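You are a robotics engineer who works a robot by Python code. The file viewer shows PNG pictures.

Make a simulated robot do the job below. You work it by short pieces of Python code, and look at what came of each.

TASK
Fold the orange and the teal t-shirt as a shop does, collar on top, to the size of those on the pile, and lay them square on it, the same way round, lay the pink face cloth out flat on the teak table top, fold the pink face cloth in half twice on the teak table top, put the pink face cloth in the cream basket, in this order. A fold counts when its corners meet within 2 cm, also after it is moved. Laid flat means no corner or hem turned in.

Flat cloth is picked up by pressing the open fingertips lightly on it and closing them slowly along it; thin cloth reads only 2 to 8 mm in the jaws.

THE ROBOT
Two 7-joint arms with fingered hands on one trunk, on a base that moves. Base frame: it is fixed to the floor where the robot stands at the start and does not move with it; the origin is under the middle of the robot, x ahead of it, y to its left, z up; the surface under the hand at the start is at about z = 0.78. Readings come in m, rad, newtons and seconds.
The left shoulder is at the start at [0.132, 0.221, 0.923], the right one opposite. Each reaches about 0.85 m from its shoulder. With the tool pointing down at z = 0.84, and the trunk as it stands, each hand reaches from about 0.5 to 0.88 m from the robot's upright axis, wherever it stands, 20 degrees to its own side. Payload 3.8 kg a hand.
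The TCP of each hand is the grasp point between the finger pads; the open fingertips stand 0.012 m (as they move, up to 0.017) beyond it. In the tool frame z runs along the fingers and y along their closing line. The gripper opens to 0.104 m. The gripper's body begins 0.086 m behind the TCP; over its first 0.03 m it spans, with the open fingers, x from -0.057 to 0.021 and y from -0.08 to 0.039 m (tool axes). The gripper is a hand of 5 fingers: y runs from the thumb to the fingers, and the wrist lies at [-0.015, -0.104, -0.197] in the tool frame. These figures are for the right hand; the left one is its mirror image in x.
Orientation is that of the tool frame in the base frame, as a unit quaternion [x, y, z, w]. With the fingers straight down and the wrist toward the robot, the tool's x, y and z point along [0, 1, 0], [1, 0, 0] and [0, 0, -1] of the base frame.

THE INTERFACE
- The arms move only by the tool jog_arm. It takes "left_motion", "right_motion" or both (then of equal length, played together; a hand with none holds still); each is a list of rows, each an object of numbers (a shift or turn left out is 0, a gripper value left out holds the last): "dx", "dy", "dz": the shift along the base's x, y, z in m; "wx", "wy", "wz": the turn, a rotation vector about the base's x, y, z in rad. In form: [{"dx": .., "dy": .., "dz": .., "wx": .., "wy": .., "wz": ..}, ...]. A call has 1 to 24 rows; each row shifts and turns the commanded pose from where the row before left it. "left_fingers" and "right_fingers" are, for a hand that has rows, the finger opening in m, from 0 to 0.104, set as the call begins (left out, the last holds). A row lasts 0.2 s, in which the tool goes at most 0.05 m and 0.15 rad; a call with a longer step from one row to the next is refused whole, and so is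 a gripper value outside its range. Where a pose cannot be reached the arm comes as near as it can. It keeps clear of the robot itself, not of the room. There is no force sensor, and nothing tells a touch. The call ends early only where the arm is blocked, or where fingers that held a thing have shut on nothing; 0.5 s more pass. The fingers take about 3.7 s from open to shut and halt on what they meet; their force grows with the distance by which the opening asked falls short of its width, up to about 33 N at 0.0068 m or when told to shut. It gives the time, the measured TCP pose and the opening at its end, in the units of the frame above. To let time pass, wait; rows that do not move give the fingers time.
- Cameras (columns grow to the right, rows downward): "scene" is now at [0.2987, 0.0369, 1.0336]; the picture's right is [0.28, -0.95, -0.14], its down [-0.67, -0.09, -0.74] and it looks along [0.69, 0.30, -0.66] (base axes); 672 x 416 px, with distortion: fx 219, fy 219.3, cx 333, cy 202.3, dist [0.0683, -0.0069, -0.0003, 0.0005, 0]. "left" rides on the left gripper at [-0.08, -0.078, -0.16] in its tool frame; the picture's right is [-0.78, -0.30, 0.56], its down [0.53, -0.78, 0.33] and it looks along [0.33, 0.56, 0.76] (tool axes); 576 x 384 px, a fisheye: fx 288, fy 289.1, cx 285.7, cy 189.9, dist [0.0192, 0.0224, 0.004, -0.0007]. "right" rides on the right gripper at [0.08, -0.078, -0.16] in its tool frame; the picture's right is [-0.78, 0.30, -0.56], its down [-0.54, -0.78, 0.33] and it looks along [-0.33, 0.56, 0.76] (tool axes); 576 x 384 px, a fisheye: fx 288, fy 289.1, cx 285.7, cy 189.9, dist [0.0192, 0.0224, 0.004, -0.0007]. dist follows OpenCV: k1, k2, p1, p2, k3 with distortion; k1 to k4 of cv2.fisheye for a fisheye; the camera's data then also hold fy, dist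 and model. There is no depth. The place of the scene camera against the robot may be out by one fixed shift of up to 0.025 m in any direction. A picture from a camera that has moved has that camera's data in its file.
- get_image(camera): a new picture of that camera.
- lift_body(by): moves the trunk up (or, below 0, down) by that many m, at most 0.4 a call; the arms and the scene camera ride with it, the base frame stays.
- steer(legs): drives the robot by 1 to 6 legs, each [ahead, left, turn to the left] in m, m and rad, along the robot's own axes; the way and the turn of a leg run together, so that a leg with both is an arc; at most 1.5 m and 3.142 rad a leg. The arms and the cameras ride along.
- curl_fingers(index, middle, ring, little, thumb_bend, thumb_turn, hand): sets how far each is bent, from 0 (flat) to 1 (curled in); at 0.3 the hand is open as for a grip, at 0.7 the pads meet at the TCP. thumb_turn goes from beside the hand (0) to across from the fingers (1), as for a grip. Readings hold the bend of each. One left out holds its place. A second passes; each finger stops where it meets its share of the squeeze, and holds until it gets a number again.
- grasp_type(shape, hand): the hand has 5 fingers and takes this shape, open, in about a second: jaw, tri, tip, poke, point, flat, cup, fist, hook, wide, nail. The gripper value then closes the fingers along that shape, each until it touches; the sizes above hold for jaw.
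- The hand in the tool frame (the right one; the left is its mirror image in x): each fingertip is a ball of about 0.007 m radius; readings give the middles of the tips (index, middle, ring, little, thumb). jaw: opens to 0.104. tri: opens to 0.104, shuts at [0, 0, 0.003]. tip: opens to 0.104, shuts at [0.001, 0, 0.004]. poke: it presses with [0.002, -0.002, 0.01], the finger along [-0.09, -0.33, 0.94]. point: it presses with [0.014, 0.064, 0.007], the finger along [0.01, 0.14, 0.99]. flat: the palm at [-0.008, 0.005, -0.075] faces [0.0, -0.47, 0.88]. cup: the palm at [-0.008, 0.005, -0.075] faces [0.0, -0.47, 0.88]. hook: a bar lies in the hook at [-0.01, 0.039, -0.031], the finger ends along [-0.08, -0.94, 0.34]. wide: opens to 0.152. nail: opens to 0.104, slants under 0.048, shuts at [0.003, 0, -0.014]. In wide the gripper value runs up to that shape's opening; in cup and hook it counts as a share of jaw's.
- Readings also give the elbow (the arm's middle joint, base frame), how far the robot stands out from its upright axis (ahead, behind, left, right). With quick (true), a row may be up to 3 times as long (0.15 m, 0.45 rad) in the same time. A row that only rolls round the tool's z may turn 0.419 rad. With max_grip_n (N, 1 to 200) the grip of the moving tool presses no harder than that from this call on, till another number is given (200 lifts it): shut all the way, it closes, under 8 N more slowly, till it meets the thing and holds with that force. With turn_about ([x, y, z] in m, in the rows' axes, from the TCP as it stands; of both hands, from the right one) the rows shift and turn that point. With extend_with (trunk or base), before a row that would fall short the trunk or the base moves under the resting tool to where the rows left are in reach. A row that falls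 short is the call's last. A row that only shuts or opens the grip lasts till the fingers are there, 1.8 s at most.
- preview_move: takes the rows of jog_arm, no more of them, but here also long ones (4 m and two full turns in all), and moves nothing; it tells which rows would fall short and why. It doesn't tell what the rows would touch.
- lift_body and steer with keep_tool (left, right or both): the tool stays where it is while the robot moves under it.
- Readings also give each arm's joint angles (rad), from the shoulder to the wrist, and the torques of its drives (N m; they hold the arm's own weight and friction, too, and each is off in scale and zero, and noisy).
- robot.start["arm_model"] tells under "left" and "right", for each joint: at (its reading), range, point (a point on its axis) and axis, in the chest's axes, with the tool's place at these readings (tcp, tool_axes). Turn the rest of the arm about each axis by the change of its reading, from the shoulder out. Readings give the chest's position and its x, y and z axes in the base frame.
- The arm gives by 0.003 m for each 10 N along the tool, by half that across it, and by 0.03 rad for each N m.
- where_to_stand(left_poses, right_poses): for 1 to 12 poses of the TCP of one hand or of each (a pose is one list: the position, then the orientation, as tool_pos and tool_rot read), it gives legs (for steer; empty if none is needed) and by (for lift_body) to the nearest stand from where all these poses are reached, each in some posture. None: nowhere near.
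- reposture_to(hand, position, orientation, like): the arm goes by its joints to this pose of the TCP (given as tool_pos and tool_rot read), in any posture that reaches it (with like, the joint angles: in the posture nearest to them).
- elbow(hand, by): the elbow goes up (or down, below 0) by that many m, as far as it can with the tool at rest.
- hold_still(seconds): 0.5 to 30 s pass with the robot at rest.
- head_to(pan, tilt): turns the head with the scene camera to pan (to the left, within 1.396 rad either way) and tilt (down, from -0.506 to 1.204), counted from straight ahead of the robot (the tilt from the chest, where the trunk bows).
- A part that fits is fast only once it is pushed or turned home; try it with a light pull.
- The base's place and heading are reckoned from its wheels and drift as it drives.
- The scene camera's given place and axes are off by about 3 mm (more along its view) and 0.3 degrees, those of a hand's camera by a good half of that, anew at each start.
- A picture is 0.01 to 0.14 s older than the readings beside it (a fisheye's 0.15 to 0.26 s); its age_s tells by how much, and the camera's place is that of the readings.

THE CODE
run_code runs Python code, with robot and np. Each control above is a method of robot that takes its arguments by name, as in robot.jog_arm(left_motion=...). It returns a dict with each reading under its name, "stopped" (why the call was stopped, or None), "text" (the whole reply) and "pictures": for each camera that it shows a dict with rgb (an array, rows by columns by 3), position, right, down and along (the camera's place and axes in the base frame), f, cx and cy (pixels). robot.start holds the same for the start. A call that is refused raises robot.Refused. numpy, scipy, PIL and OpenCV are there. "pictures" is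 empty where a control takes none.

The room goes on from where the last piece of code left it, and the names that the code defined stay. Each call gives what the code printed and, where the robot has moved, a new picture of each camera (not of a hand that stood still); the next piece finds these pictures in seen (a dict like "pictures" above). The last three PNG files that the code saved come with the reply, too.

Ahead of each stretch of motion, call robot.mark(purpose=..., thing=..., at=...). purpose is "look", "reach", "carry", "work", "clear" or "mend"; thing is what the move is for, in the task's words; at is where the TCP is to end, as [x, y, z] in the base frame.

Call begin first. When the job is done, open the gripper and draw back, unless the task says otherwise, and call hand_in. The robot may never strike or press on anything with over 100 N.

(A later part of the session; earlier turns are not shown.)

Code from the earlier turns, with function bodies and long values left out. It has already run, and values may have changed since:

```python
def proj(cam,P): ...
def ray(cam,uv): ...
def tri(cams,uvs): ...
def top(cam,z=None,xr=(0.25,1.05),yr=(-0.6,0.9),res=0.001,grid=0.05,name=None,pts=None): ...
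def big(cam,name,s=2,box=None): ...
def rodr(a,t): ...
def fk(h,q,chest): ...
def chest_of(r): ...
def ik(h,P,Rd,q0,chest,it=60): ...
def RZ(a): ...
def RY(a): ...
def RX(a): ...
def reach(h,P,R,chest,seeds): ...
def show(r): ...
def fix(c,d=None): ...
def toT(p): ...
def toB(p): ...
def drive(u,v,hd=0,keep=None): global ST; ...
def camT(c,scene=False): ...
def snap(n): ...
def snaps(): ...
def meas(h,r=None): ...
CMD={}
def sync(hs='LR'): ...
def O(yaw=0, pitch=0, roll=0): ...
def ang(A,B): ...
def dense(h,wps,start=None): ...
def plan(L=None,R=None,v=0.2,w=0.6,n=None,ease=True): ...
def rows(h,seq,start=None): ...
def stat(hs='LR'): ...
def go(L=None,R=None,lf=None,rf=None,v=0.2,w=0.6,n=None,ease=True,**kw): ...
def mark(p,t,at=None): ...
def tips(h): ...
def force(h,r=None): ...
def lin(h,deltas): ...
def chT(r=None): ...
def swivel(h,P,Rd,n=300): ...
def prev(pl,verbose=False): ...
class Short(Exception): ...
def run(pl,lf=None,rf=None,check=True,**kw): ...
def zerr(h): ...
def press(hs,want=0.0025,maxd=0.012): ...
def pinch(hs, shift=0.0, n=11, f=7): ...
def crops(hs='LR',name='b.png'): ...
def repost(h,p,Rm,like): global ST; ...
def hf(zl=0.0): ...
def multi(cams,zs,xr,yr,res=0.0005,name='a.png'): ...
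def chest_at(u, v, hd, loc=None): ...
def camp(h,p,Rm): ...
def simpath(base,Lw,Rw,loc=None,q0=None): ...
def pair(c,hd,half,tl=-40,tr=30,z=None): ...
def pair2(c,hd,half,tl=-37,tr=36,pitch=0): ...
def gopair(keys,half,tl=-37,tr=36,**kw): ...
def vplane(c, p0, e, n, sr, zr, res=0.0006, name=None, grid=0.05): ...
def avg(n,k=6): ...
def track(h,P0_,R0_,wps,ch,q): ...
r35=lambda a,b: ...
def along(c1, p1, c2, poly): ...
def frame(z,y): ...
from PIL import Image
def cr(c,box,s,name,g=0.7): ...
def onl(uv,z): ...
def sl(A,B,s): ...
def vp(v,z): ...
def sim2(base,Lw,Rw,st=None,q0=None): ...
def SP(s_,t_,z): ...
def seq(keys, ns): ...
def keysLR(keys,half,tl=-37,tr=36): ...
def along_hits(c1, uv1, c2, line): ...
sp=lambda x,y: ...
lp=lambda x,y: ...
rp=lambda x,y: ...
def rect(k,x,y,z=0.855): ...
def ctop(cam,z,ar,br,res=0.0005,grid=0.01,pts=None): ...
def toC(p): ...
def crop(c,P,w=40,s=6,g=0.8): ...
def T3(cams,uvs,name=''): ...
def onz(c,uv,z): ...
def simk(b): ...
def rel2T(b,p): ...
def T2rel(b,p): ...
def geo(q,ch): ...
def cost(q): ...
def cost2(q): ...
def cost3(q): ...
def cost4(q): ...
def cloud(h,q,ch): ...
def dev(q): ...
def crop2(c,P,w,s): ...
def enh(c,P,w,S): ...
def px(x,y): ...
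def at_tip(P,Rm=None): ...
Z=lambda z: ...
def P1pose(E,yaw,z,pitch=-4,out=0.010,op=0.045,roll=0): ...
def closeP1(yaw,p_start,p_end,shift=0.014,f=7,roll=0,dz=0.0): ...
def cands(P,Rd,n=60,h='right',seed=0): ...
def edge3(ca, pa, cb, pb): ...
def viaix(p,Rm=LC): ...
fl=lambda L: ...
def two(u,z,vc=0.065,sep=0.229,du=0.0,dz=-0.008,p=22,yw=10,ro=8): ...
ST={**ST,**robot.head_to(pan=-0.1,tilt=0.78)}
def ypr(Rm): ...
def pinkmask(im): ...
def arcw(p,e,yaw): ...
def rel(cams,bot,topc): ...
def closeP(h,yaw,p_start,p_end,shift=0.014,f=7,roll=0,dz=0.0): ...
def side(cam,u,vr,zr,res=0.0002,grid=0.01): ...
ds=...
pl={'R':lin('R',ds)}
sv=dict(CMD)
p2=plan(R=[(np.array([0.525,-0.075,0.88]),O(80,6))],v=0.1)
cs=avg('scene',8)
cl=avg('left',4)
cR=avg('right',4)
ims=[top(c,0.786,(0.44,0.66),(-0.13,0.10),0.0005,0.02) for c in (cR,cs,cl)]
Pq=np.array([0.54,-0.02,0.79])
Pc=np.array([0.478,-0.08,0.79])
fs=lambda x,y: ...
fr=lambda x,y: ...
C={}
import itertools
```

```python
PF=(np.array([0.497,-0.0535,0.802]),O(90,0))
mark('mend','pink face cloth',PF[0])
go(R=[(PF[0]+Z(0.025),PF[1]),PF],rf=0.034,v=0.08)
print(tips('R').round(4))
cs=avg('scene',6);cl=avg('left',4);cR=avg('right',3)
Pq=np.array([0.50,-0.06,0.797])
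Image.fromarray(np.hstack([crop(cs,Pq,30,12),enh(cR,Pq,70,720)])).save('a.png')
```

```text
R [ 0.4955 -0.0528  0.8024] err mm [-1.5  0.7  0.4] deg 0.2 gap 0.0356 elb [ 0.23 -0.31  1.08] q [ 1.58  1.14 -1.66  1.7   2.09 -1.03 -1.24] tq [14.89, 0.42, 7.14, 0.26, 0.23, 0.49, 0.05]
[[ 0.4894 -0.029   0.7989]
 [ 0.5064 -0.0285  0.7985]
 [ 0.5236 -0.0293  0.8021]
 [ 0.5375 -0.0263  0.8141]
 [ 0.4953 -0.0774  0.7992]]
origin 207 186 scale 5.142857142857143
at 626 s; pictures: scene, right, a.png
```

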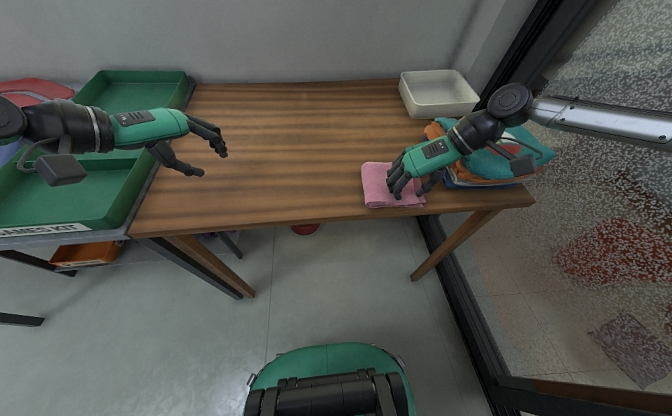

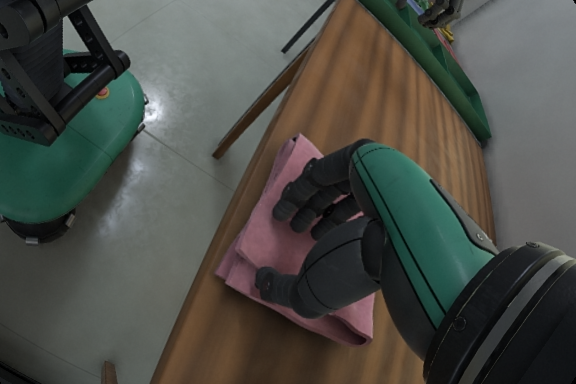

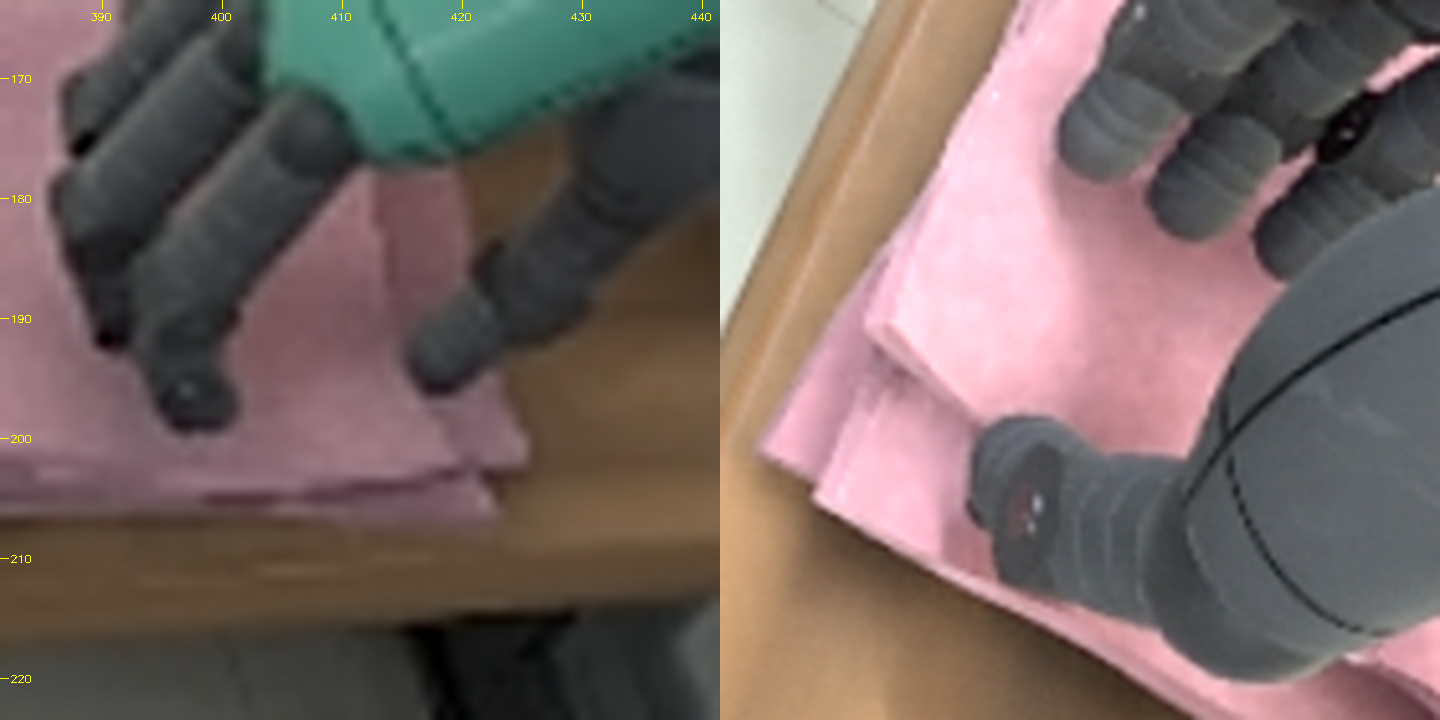

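```python
fr=lambda x,y:(207+(x-720)/5.143-0.4,186+y/5.143-0.4)
print('L4',tri([cs,cR],[(420.5,202),fr(880,322)]),'L3',tri([cs,cR],[(425.6,202),fr(815,495)]),'L1',tri([cs,cR],[(423.2,206.5),fr(756,446)]))
print('thumb',tri([cs,cR],[(418.3,193.3),fr(1022,467)]),'index',tri([cs,cR],[(397.6,196.5),fr(1102,140)]))
edge3(cR,[fr(930,375),fr(975,412)],cs,[(420.5,202),(417,198.5),(414.5,193),(413.3,186)])
```

```text
L4 (array([ 0.47204714, -0.06958327,  0.80228932]), [0.0022, 0.0022]) L3 (array([ 0.47822337, -0.08879978,  0.789606  ]), [0.0032, 0.0032]) L1 (array([ 0.47156414, -0.08435562,  0.78077244]), [0.0035, 0.0035])
thumb (array([ 0.49983309, -0.07536239,  0.79682467]), [0.0028, 0.0028]) index (array([ 0.49608587, -0.02538667,  0.7941941 ]), [0.0033, 0.0033])
[ 0.48  -0.071  0.797] [0.0, 0.0] 0.2
[ 0.49  -0.071  0.792] [0.0, 0.0] 0.8
at 626 s; pictures: none, as the robot has not moved
```

```python
go(R=[(np.array([0.497,-0.0535,0.8005]),O(90,2))],n=2)
print(tips('R').round(4))
p0=CMD['R'][0].copy()
w=[0.02,0.14,0.28,0.42,0.56,0.70,0.84,0.95,1,1,1]
run({'R':[(p0+np.array([0,0.019*s,0]),O(90,2)) for s in w]},rf=0,max_grip_n=7,check=False)
print(ST['right_fingertips'])
cs=avg('scene',6);cl=avg('left',4);cR=avg('right',3)
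Pq=np.array([0.50,-0.05,0.797])
Image.fromarray(np.hstack([crop(cs,Pq,30,12),enh(cR,Pq,80,720)])).save('a.png')
```

```text
R [ 0.4959 -0.053   0.8018] err mm [-1.1  0.5  1.3] deg 0.1 gap 0.031 elb [ 0.23 -0.31  1.08] q [ 1.56  1.14 -1.65  1.69  2.13 -1.03 -1.28] tq [13.77, 0.97, 6.82, 0.64, 0.47, 0.61, -0.04]
[[ 0.4898 -0.0291  0.7991]
 [ 0.5068 -0.0286  0.7986]
 [ 0.524  -0.0295  0.8022]
 [ 0.5379 -0.0269  0.8143]
 [ 0.4956 -0.0775  0.7978]]
R [ 0.4962 -0.0343  0.8021] err mm [-0.8  0.2  1.6] deg 0.1 gap 0.0 elb [ 0.23 -0.3   1.08] q [ 1.59  1.11 -1.69  1.7   2.12 -1.   -1.24] tq [14.98, 0.28, 6.1, 1.1, 0.51, 0.37, 0.0]
[[0.006, 0.0045, 0.0044], [-0.0109, 0.0049, 0.0046], [-0.0281, -0.0004, 0.0003], [-0.0428, 0.0007, -0.0118], [-0.0005, -0.0099, 0.0044]]
origin 193 187 scale 4.5
at 631 s; pictures: scene, right, a.png
```

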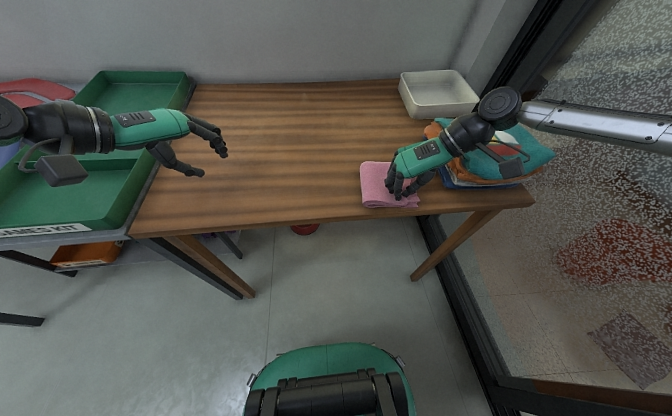

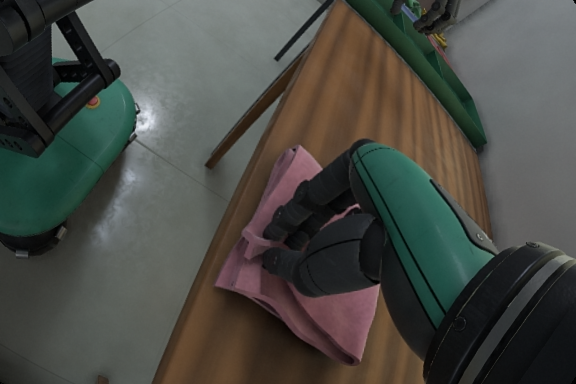

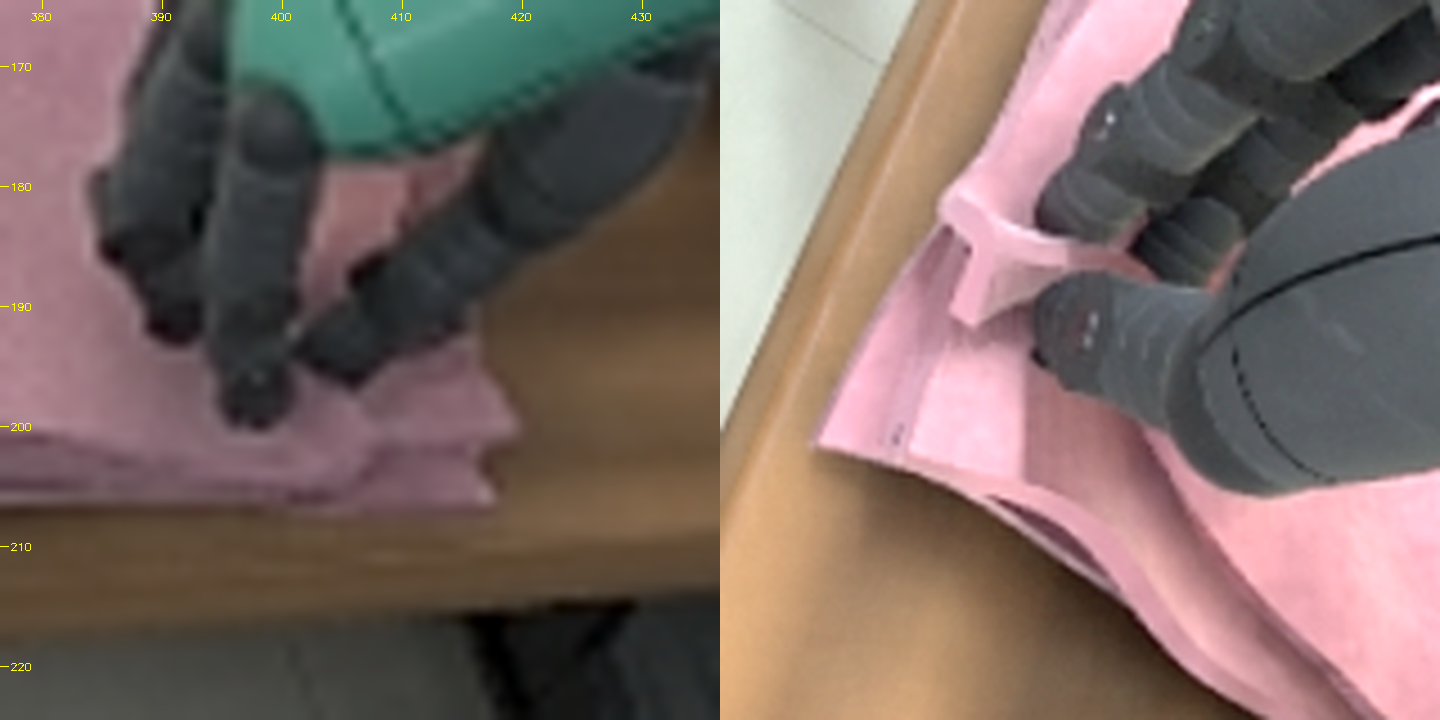

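```python
def topc(c,z=0.79): return top(c,z,(0.45,0.65),(-0.12,0.08),0.0004,0.01)
A0=[topc(cR),topc(cs)]
mark('mend','pink face cloth',[0.497,-0.05,0.81])
go(R=[(np.array([0.497,-0.036,0.807]),O(90,2)),(np.array([0.498,-0.050,0.810]),O(90,2))],n=6)
print(ST['right_fingertips'])
cs=avg('scene',6);cl=avg('left',4);cR=avg('right',3)
Image.fromarray(np.vstack([np.hstack(A0),np.hstack([topc(cR),topc(cs)])])).save('a.png')
Image.fromarray(np.hstack([crop(cs,np.array([0.50,-0.02,0.797]),40,9),enh(cR,Pq,100,720)])).save('b.png')
```

```text
R [ 0.4967 -0.0492  0.8099] err mm [-1.3  0.8 -0.1] deg 0.1 gap 0.0 elb [ 0.23 -0.31  1.08] q [ 1.59  1.14 -1.67  1.7   2.13 -1.03 -1.26] tq [16.25, 1.17, 7.68, 0.56, 0.59, 0.35, 0.09]
[[0.0068, 0.0053, 0.0051], [-0.0109, 0.0049, 0.0046], [-0.0279, 0.0008, 0.0002], [-0.0428, 0.0007, -0.0118], [-0.0005, -0.0099, 0.0044]]
origin 172 149 scale 3.6
at 633 s; pictures: scene, right, a.png, b.png
```

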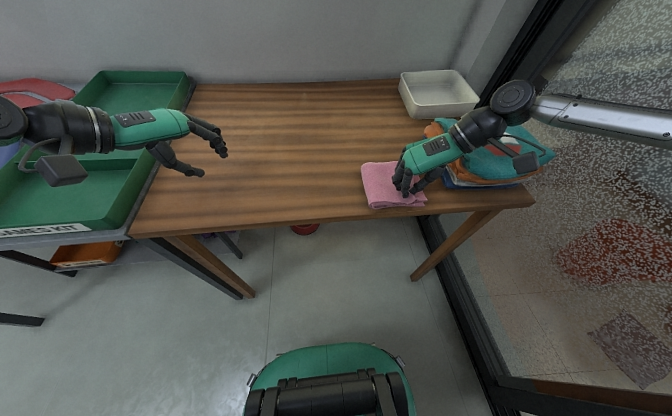

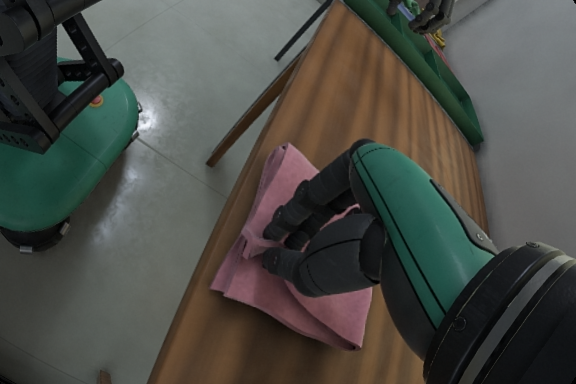

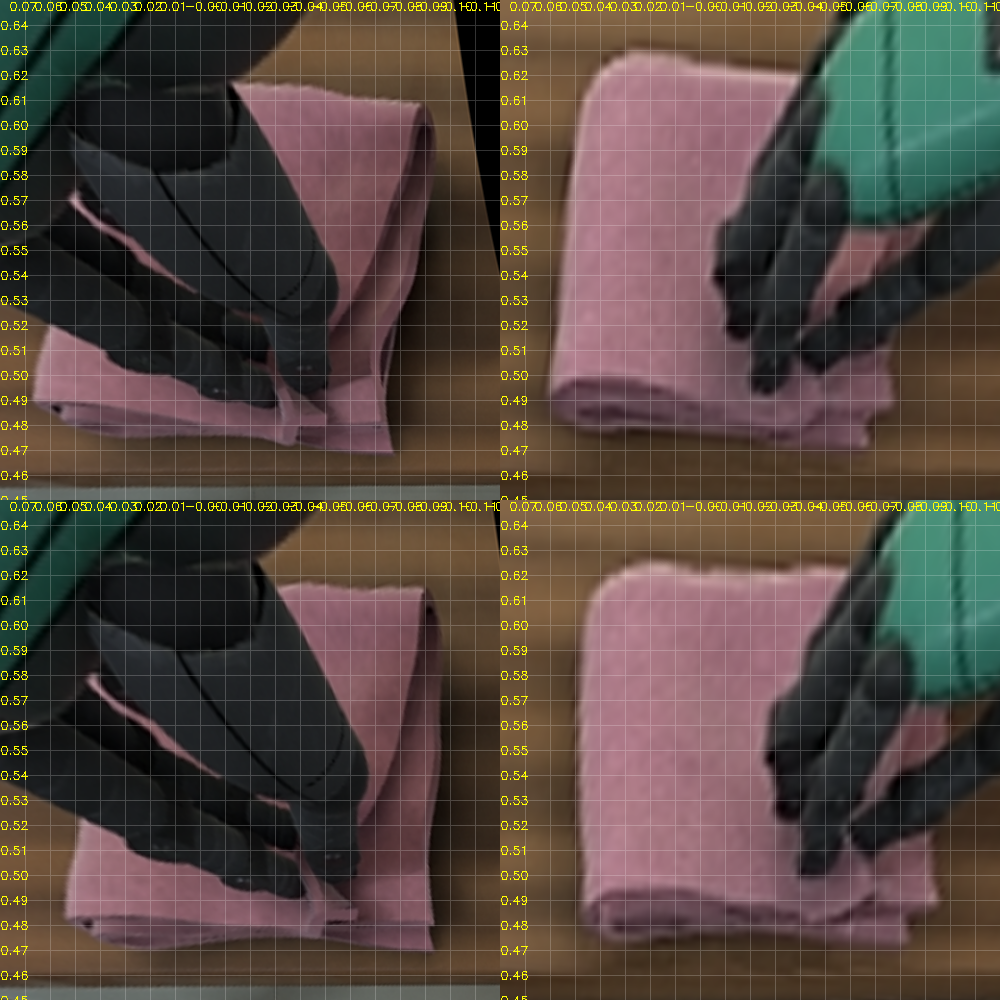

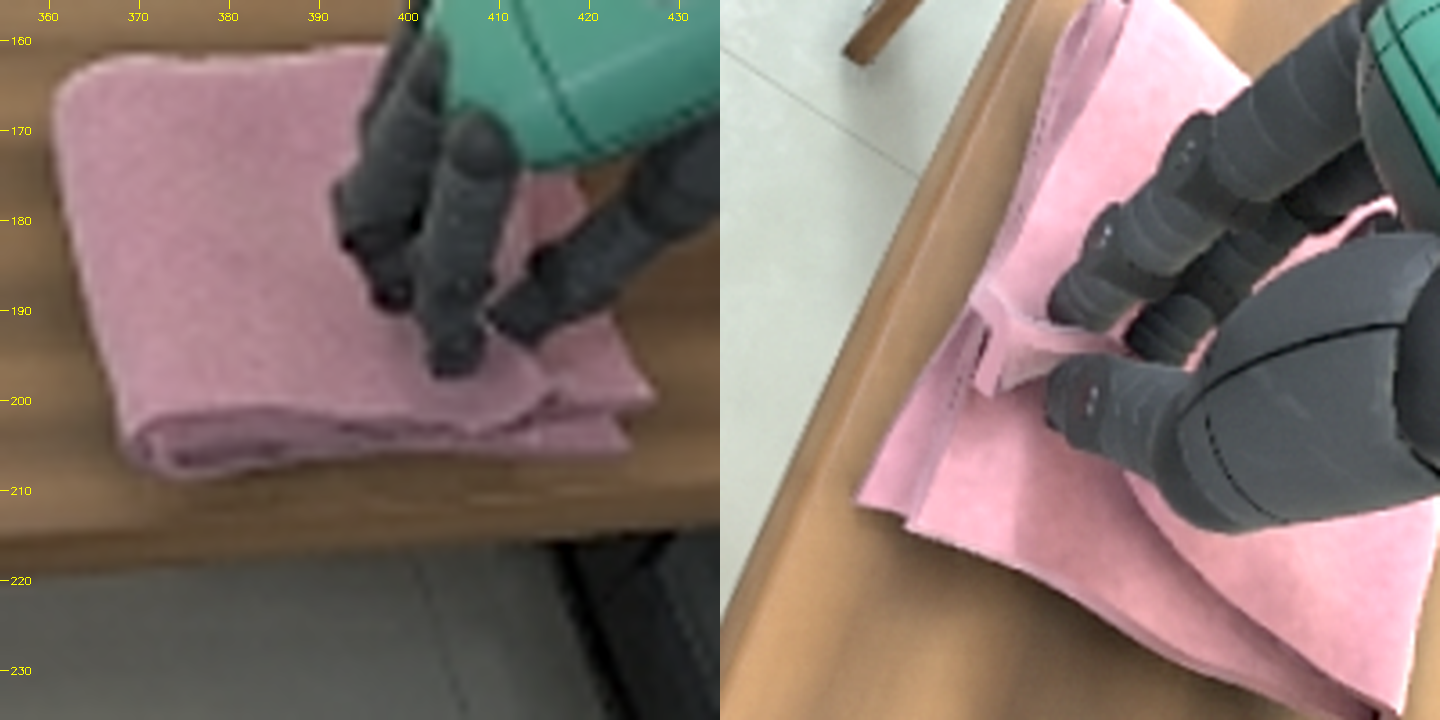

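```python
A0=[topc(cR),topc(cs)];s0=cs
go(R=[(np.array([0.498,-0.047,0.822]),O(90,2)),(np.array([0.498,-0.052,0.828]),O(90,2))],n=6)
print(ST['right_fingertips'])
cs=avg('scene',6);cl=avg('left',4);cR=avg('right',3)
Image.fromarray(np.vstack([np.hstack(A0),np.hstack([topc(cR),topc(cs)])])).save('a.png')
Image.fromarray(np.hstack([crop(s0,np.array([0.50,-0.02,0.797]),40,9),crop(cs,np.array([0.50,-0.02,0.797]),40,9)])).save('b.png')
```

```text
R [ 0.4968 -0.0514  0.828 ] err mm [-1.2  0.6  0. ] deg 0.1 gap 0.0 elb [ 0.22 -0.31  1.09] q [ 1.61  1.16 -1.64  1.71  2.13 -1.07 -1.24] tq [17.03, 0.7, 8.05, -0.02, 0.75, 0.24, 0.06]
[[0.0068, 0.0053, 0.0051], [-0.0109, 0.0049, 0.0046], [-0.0279, 0.0008, 0.0002], [-0.0428, 0.0007, -0.0118], [-0.0005, -0.0099, 0.0044]]
at 634 s; pictures: scene, right, a.png, b.png
```

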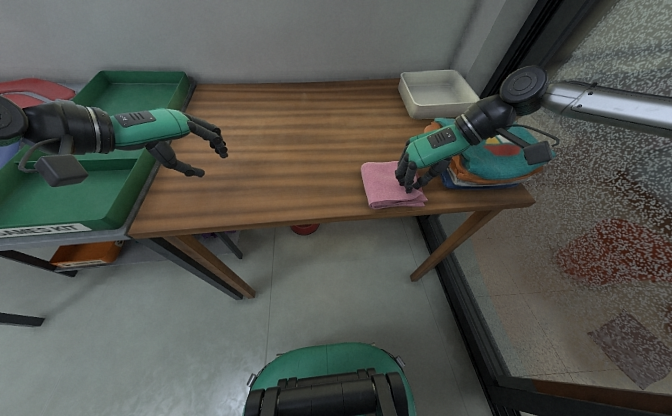

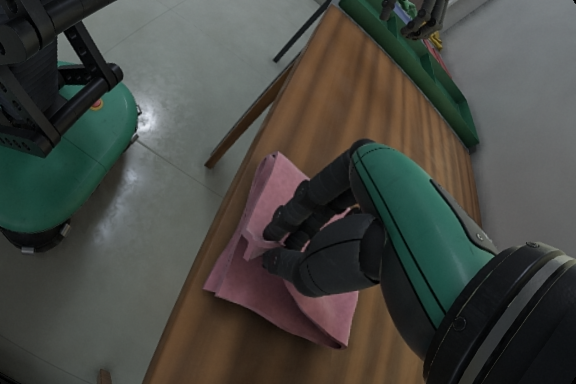

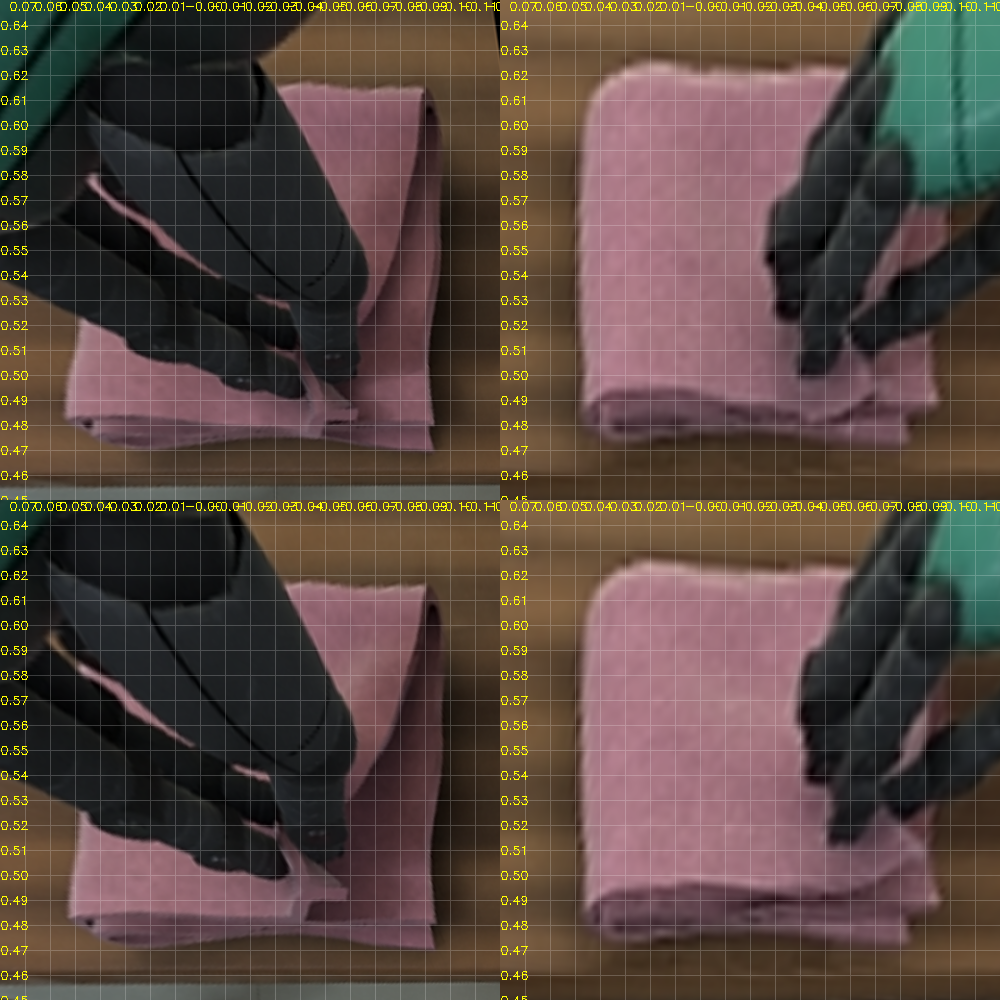

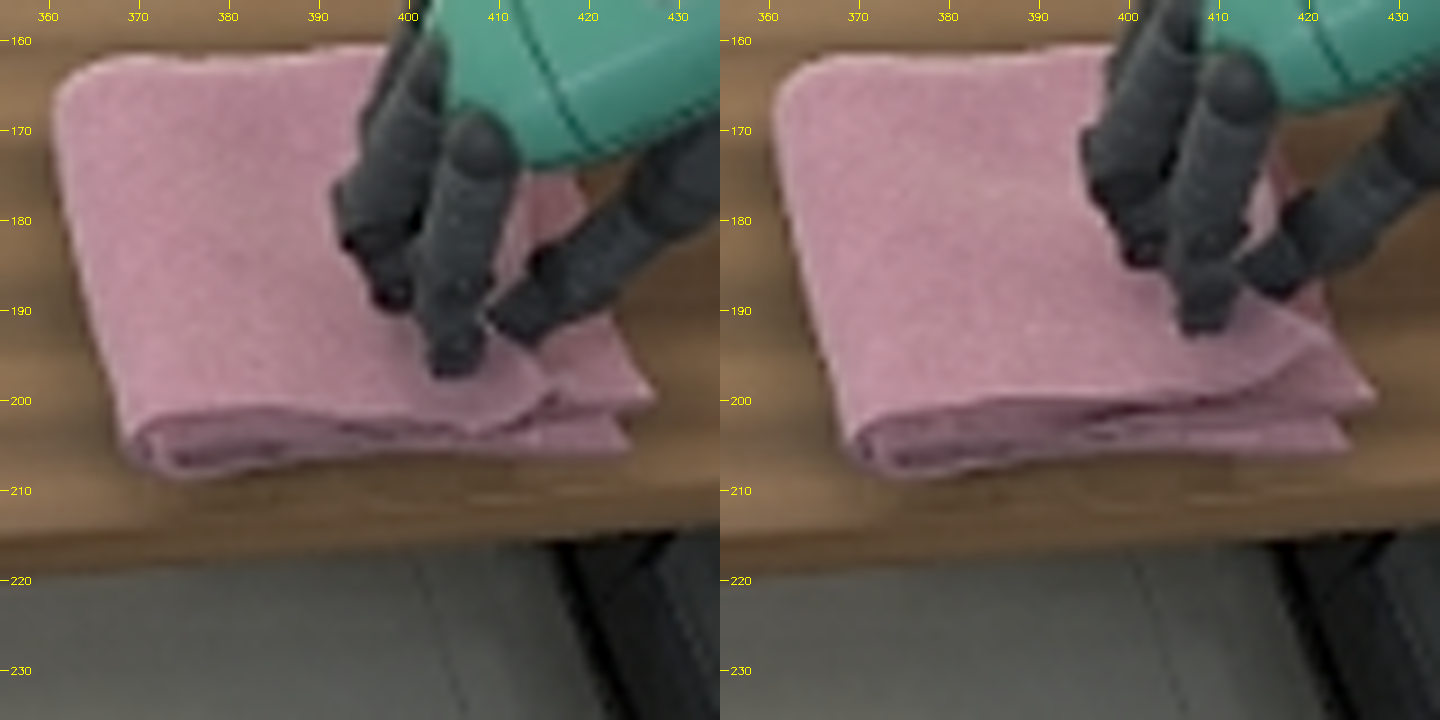

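```python
A0=[topc(cR),topc(cs)];s0=cs
go(R=[(np.array([0.498,-0.060,0.829]),O(90,2))],n=4)
print(ST['right_fingertips'])
cs=avg('scene',6);cl=avg('left',4);cR=avg('right',3)
Image.fromarray(np.vstack([np.hstack(A0),np.hstack([topc(cR),topc(cs)])])).save('a.png')
Image.fromarray(np.hstack([crop(s0,np.array([0.50,-0.02,0.797]),40,9),crop(cs,np.array([0.50,-0.02,0.797]),40,9)])).save('b.png')
```

```text
R [ 0.4972 -0.0598  0.829 ] err mm [-0.8  0.2  0. ] deg 0.1 gap 0.0 elb [ 0.22 -0.31  1.09] q [ 1.61  1.17 -1.64  1.7   2.14 -1.09 -1.26] tq [16.43, 0.95, 7.88, 0.17, 0.75, 0.23, 0.03]
[[0.0068, 0.0053, 0.0051], [-0.0109, 0.0049, 0.0046], [-0.0279, 0.0008, 0.0002], [-0.0428, 0.0007, -0.0118], [-0.0005, -0.0099, 0.0044]]
at 635 s; pictures: scene, right, a.png, b.png
```

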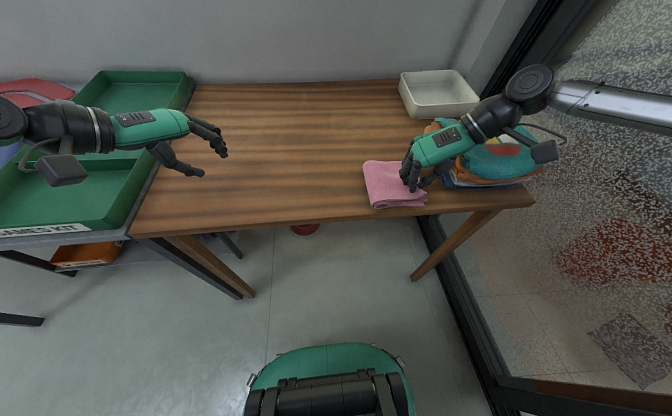

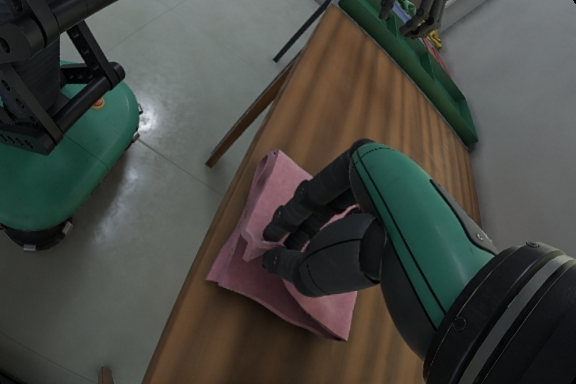

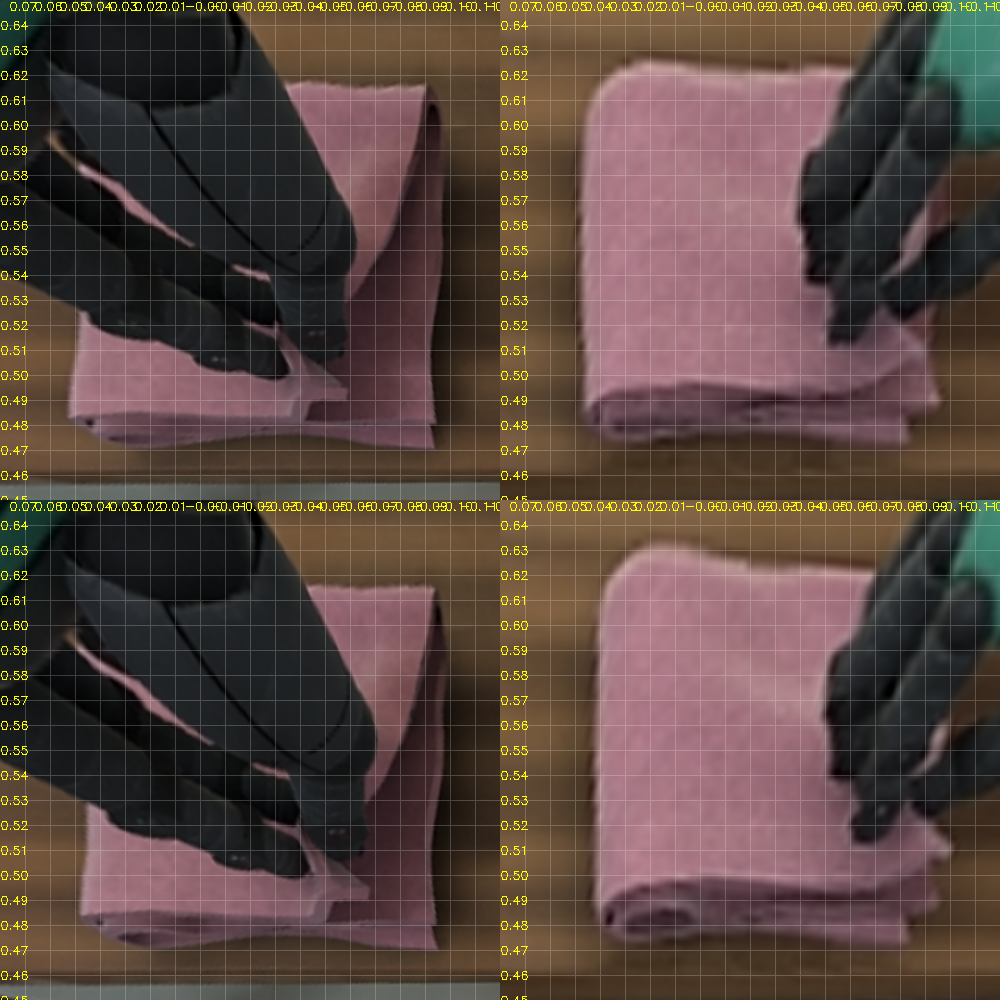

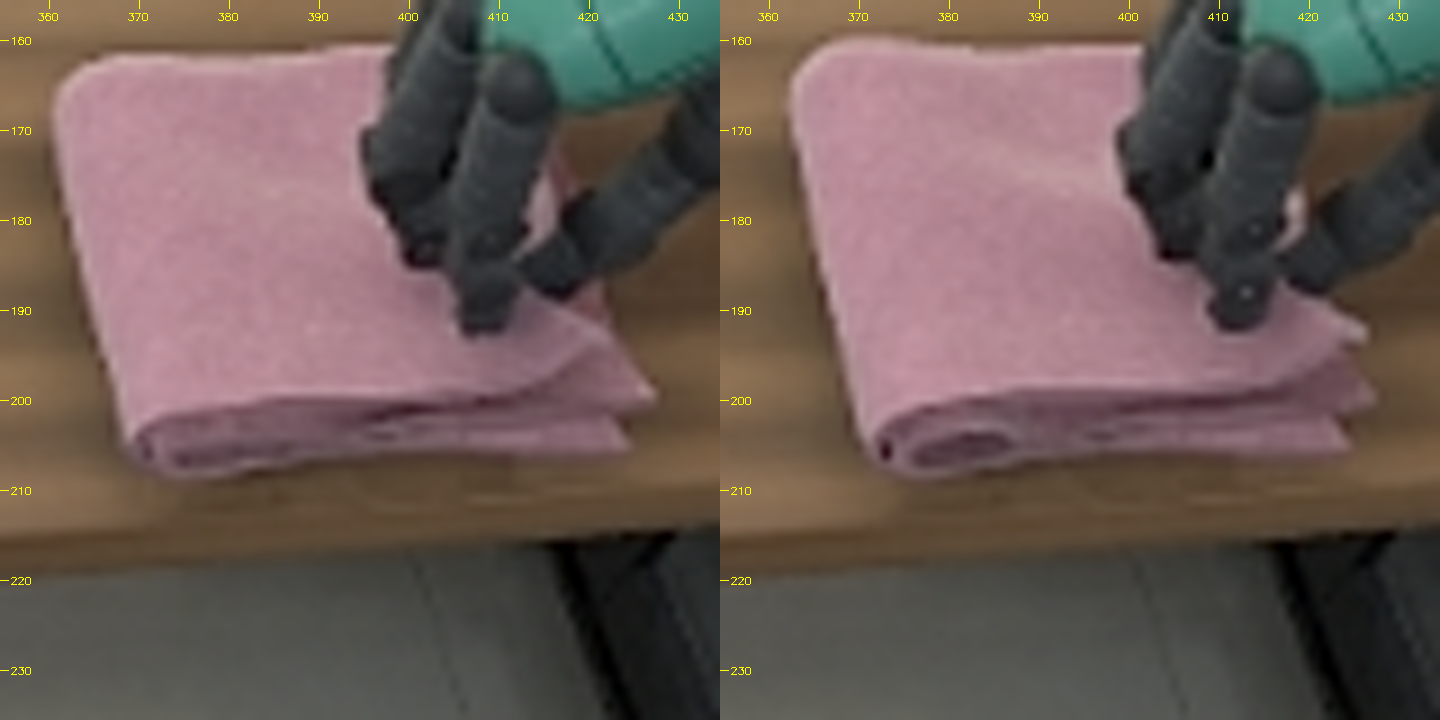

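```python
go(R=[(np.array([0.498,-0.0635,0.823]),O(90,2)),(np.array([0.498,-0.065,0.813]),O(90,2))],n=5)
s1=avg('scene',3)
mark('clear','pink face cloth',[0.505,-0.08,0.87])
ds=[[0,0,0],[0,-0.003,0],[0,-0.004,0],[0,-0.004,0],[0,-0.004,0],[0,-0.004,0],[0,-0.003,0.002],[0,-0.001,0.010]]
pl={'R':lin('R',ds)}
sv=dict(CMD);CMD['R']=pl['R'][-1]
p2=plan(R=[(np.array([0.505,-0.08,0.87]),O(70,8))],v=0.1)
CMD.update(sv)
run({'R':pl['R']+p2['R']},rf=0.036)
robot.hold_still(seconds=1.0)
cs=avg('scene',8);cl=avg('left',4);cR=avg('right',4)
Pc=np.array([0.478,-0.085,0.79])
Image.fromarray(np.hstack([crop(cs,Pc,15,16),crop(cR,Pc,30,8),crop(cl,Pc,15,16)])).save('a.png')
Image.fromarray(np.hstack([crop(cs,np.array([0.53,-0.02,0.797]),40,9),enh(cR,np.array([0.52,-0.04,0.79]),90,720)])).save('b.png')
```

```text
R [ 0.4973 -0.0642  0.8122] err mm [-0.7  0.8 -0.8] deg 0.1 gap 0.0 elb [ 0.22 -0.31  1.08] q [ 1.57  1.16 -1.64  1.68  2.14 -1.07 -1.3 ] tq [16.18, 0.96, 7.62, 0.5, 0.63, 0.33, 0.07]
R [ 0.5045 -0.08    0.8701] err mm [-0.5  0.   0.1] deg 0.3 gap 0.0378 elb [ 0.17 -0.33  1.1 ] q [ 1.65  1.36 -1.62  1.84  2.15 -0.9  -1.01] tq [13.33, 0.22, 7.69, 0.33, 0.74, 0.54, -0.01]
origin 152 141 scale 4.0
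at 641 s; pictures: scene, right, a.png, b.png
```

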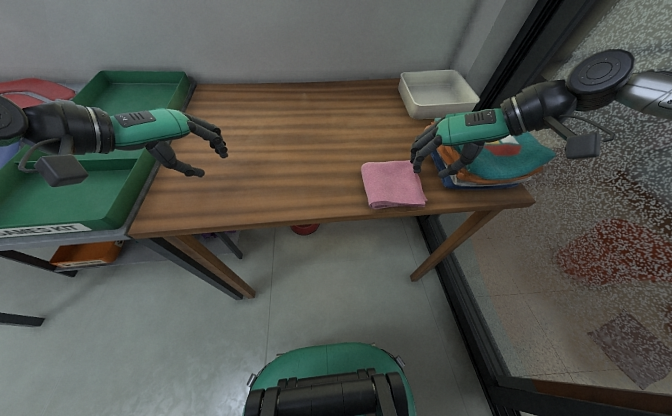

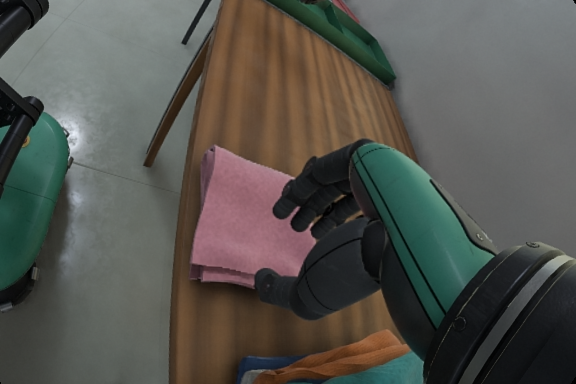

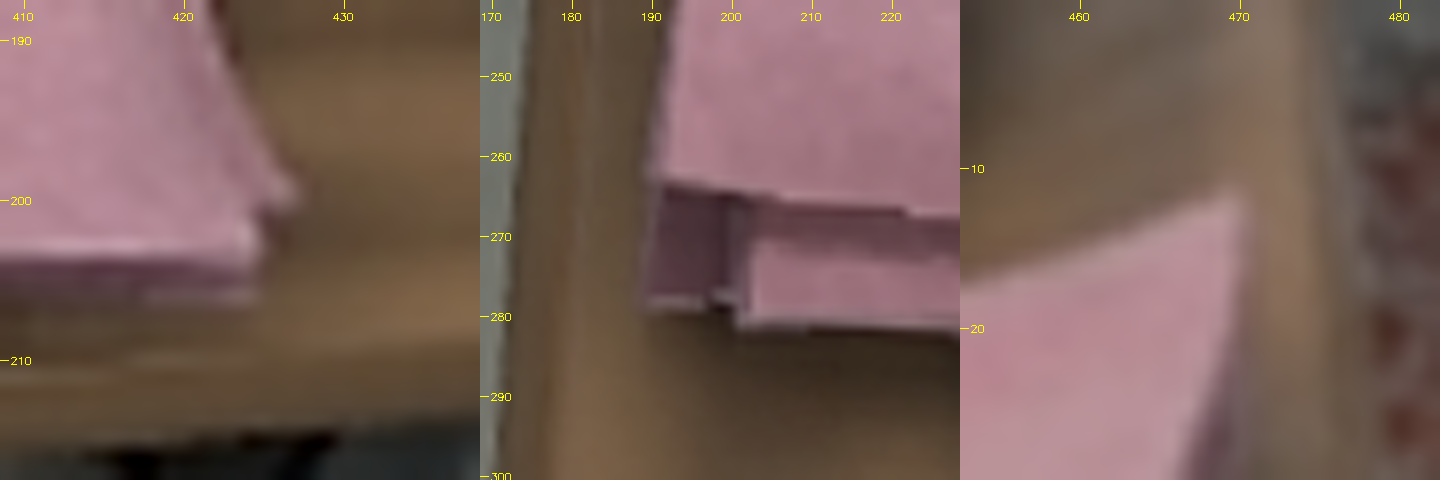

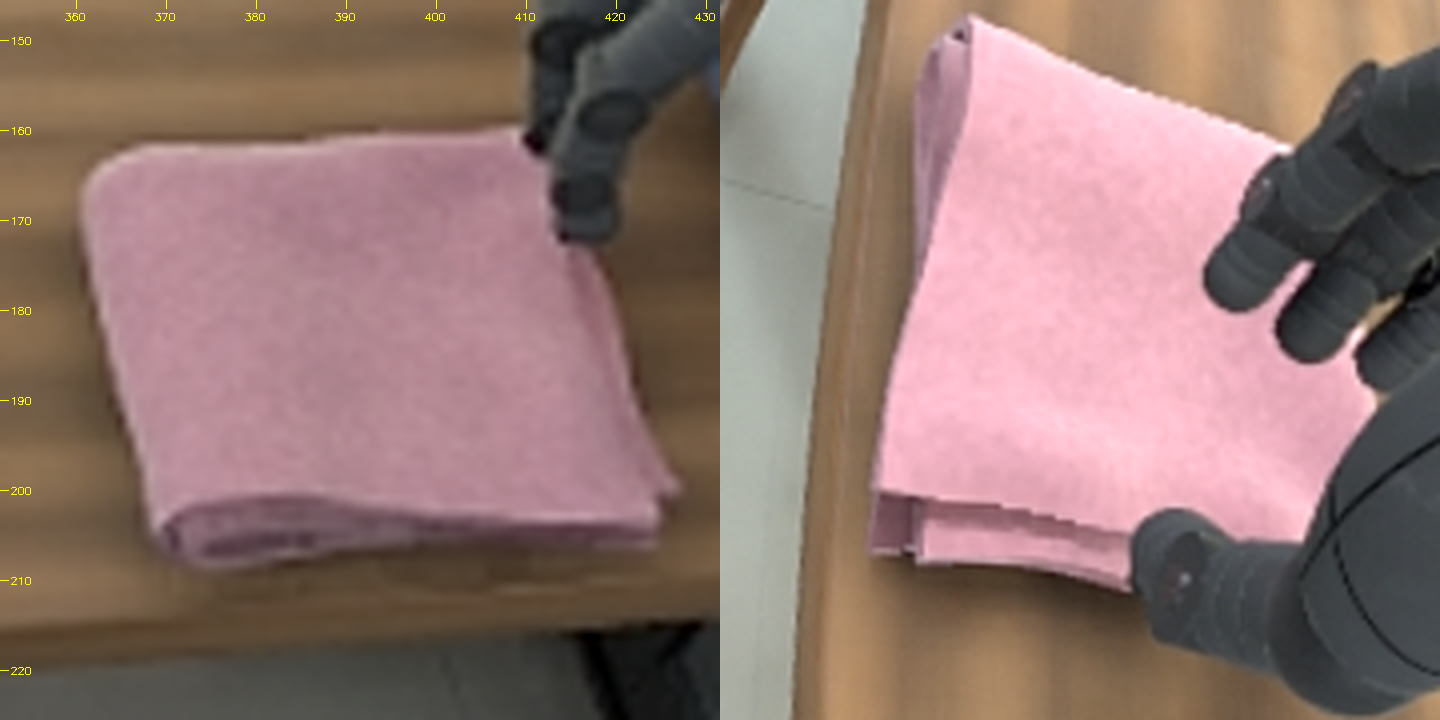

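```python
C={}
for k,(a,b) in {'L1':((424.7,206.0),(189.2,278.5)),'L3':((427.3,199.7),(202.2,281.0)),'L4':((424.8,203.0),(191.0,263.0))}.items():
    C[k],e=tri([cs,cR],[a,b]);print(k,C[k].round(4),e)
for a,b in itertools.combinations(C,2): print(a,b,((C[a]-C[b])*1000).round(1),round(np.linalg.norm(C[a]-C[b])*1000,1))
print(tri([cs,cR,cl],[(424.8,203.0),(191.0,263.0),(470,11.8)]))
print('L2 on z .789',onz(cR,(198,277.5),0.789).round(4),cR['position'].round(3))
Image.fromarray(np.hstack([topc(cR,0.786),topc(cs,0.786)])).save('a.png')
```

```text
L1 [ 0.4751 -0.0891  0.78  ] [0.0025, 0.0025]
L3 [ 0.4824 -0.0928  0.794 ] [0.0031, 0.0031]
L4 [ 0.47   -0.0806  0.7997] [0.0032, 0.0032]
L1 L3 [ -7.4   3.7 -14. ] 16.3
L1 L4 [  5.   -8.5 -19.7] 22.1
L3 L4 [ 12.4 -12.2  -5.7] 18.3
(array([ 0.47171471, -0.08070781,  0.79804978]), [0.0025, 0.0041, 0.0018])
L2 on z .789 [ 0.4773 -0.0903  0.789 ] [ 0.395 -0.146  1.017]
at 641 s; pictures: a.png
```

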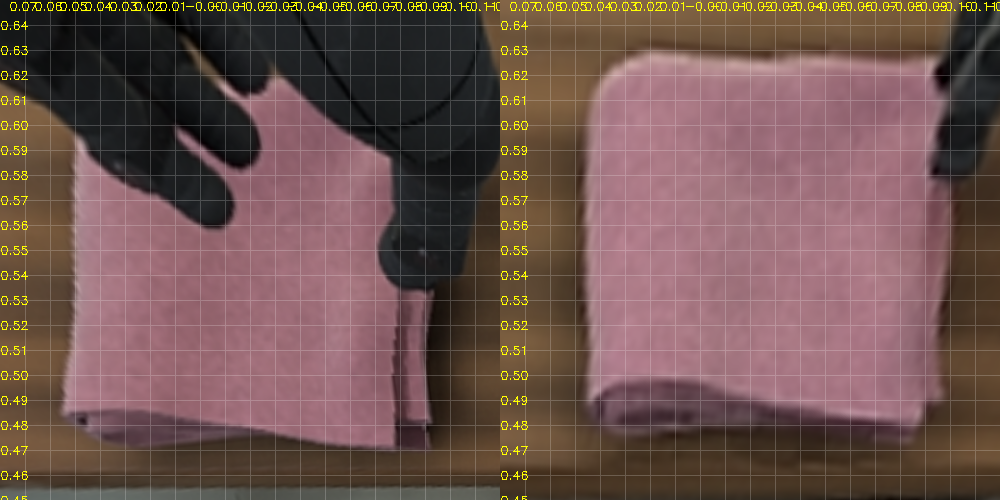

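```python
PF=(np.array([0.496,-0.066,0.8003]),O(90,2.5))
mark('mend','pink face cloth',PF[0])
go(R=[(PF[0]+Z(0.025),PF[1]),PF],rf=0.034,v=0.08)
print(tips('R').round(4))
c0=avg('right',2)
p0=CMD['R'][0].copy()
w=[0.0,0.08,0.21,0.35,0.49,0.63,0.77,0.9,1,1,1]
run({'R':[(p0+np.array([0,0.018*s,0]),O(90,2.5)) for s in w]},rf=0,max_grip_n=7,check=False)
print(ST['right_fingertips'])
cs=avg('scene',4);cR=avg('right',3)
Pq=np.array([0.50,-0.06,0.797])
Image.fromarray(np.hstack([enh(c0,Pq,80,720),enh(cR,Pq,80,720)])).save('a.png')
Image.fromarray(np.hstack([topc(cR),topc(cs)])).save('b.png')
```

```text
R [ 0.4952 -0.065   0.801 ] err mm [-0.8  1.   0.7] deg 0.3 gap 0.0356 elb [ 0.22 -0.31  1.08] q [ 1.57  1.16 -1.68  1.66  2.17 -1.04 -1.34] tq [14.68, 1.28, 6.98, 0.64, 0.42, 0.54, -0.07]
[[ 0.4895 -0.0426  0.7989]
 [ 0.5062 -0.0406  0.7991]
 [ 0.5218 -0.04    0.8025]
 [ 0.5382 -0.039   0.8147]
 [ 0.4949 -0.0899  0.7965]]
R [ 0.4957 -0.048   0.8021] err mm [-0.3 -0.   1.8] deg 0.3 gap 0.0 elb [ 0.23 -0.31  1.08] q [ 1.57  1.14 -1.67  1.69  2.15 -1.01 -1.29] tq [13.46, 0.03, 6.13, 0.65, 0.49, 0.28, 0.01]
[[0.0059, 0.006, 0.0043], [-0.0112, 0.0043, 0.005], [-0.0267, -0.0001, -0.0004], [-0.0433, 0.0011, -0.0122], [-0.0001, -0.0134, 0.0034]]
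origin 203 161 scale 4.5
origin 195 183 scale 4.5
at 647 s; pictures: scene, right, a.png, b.png
```

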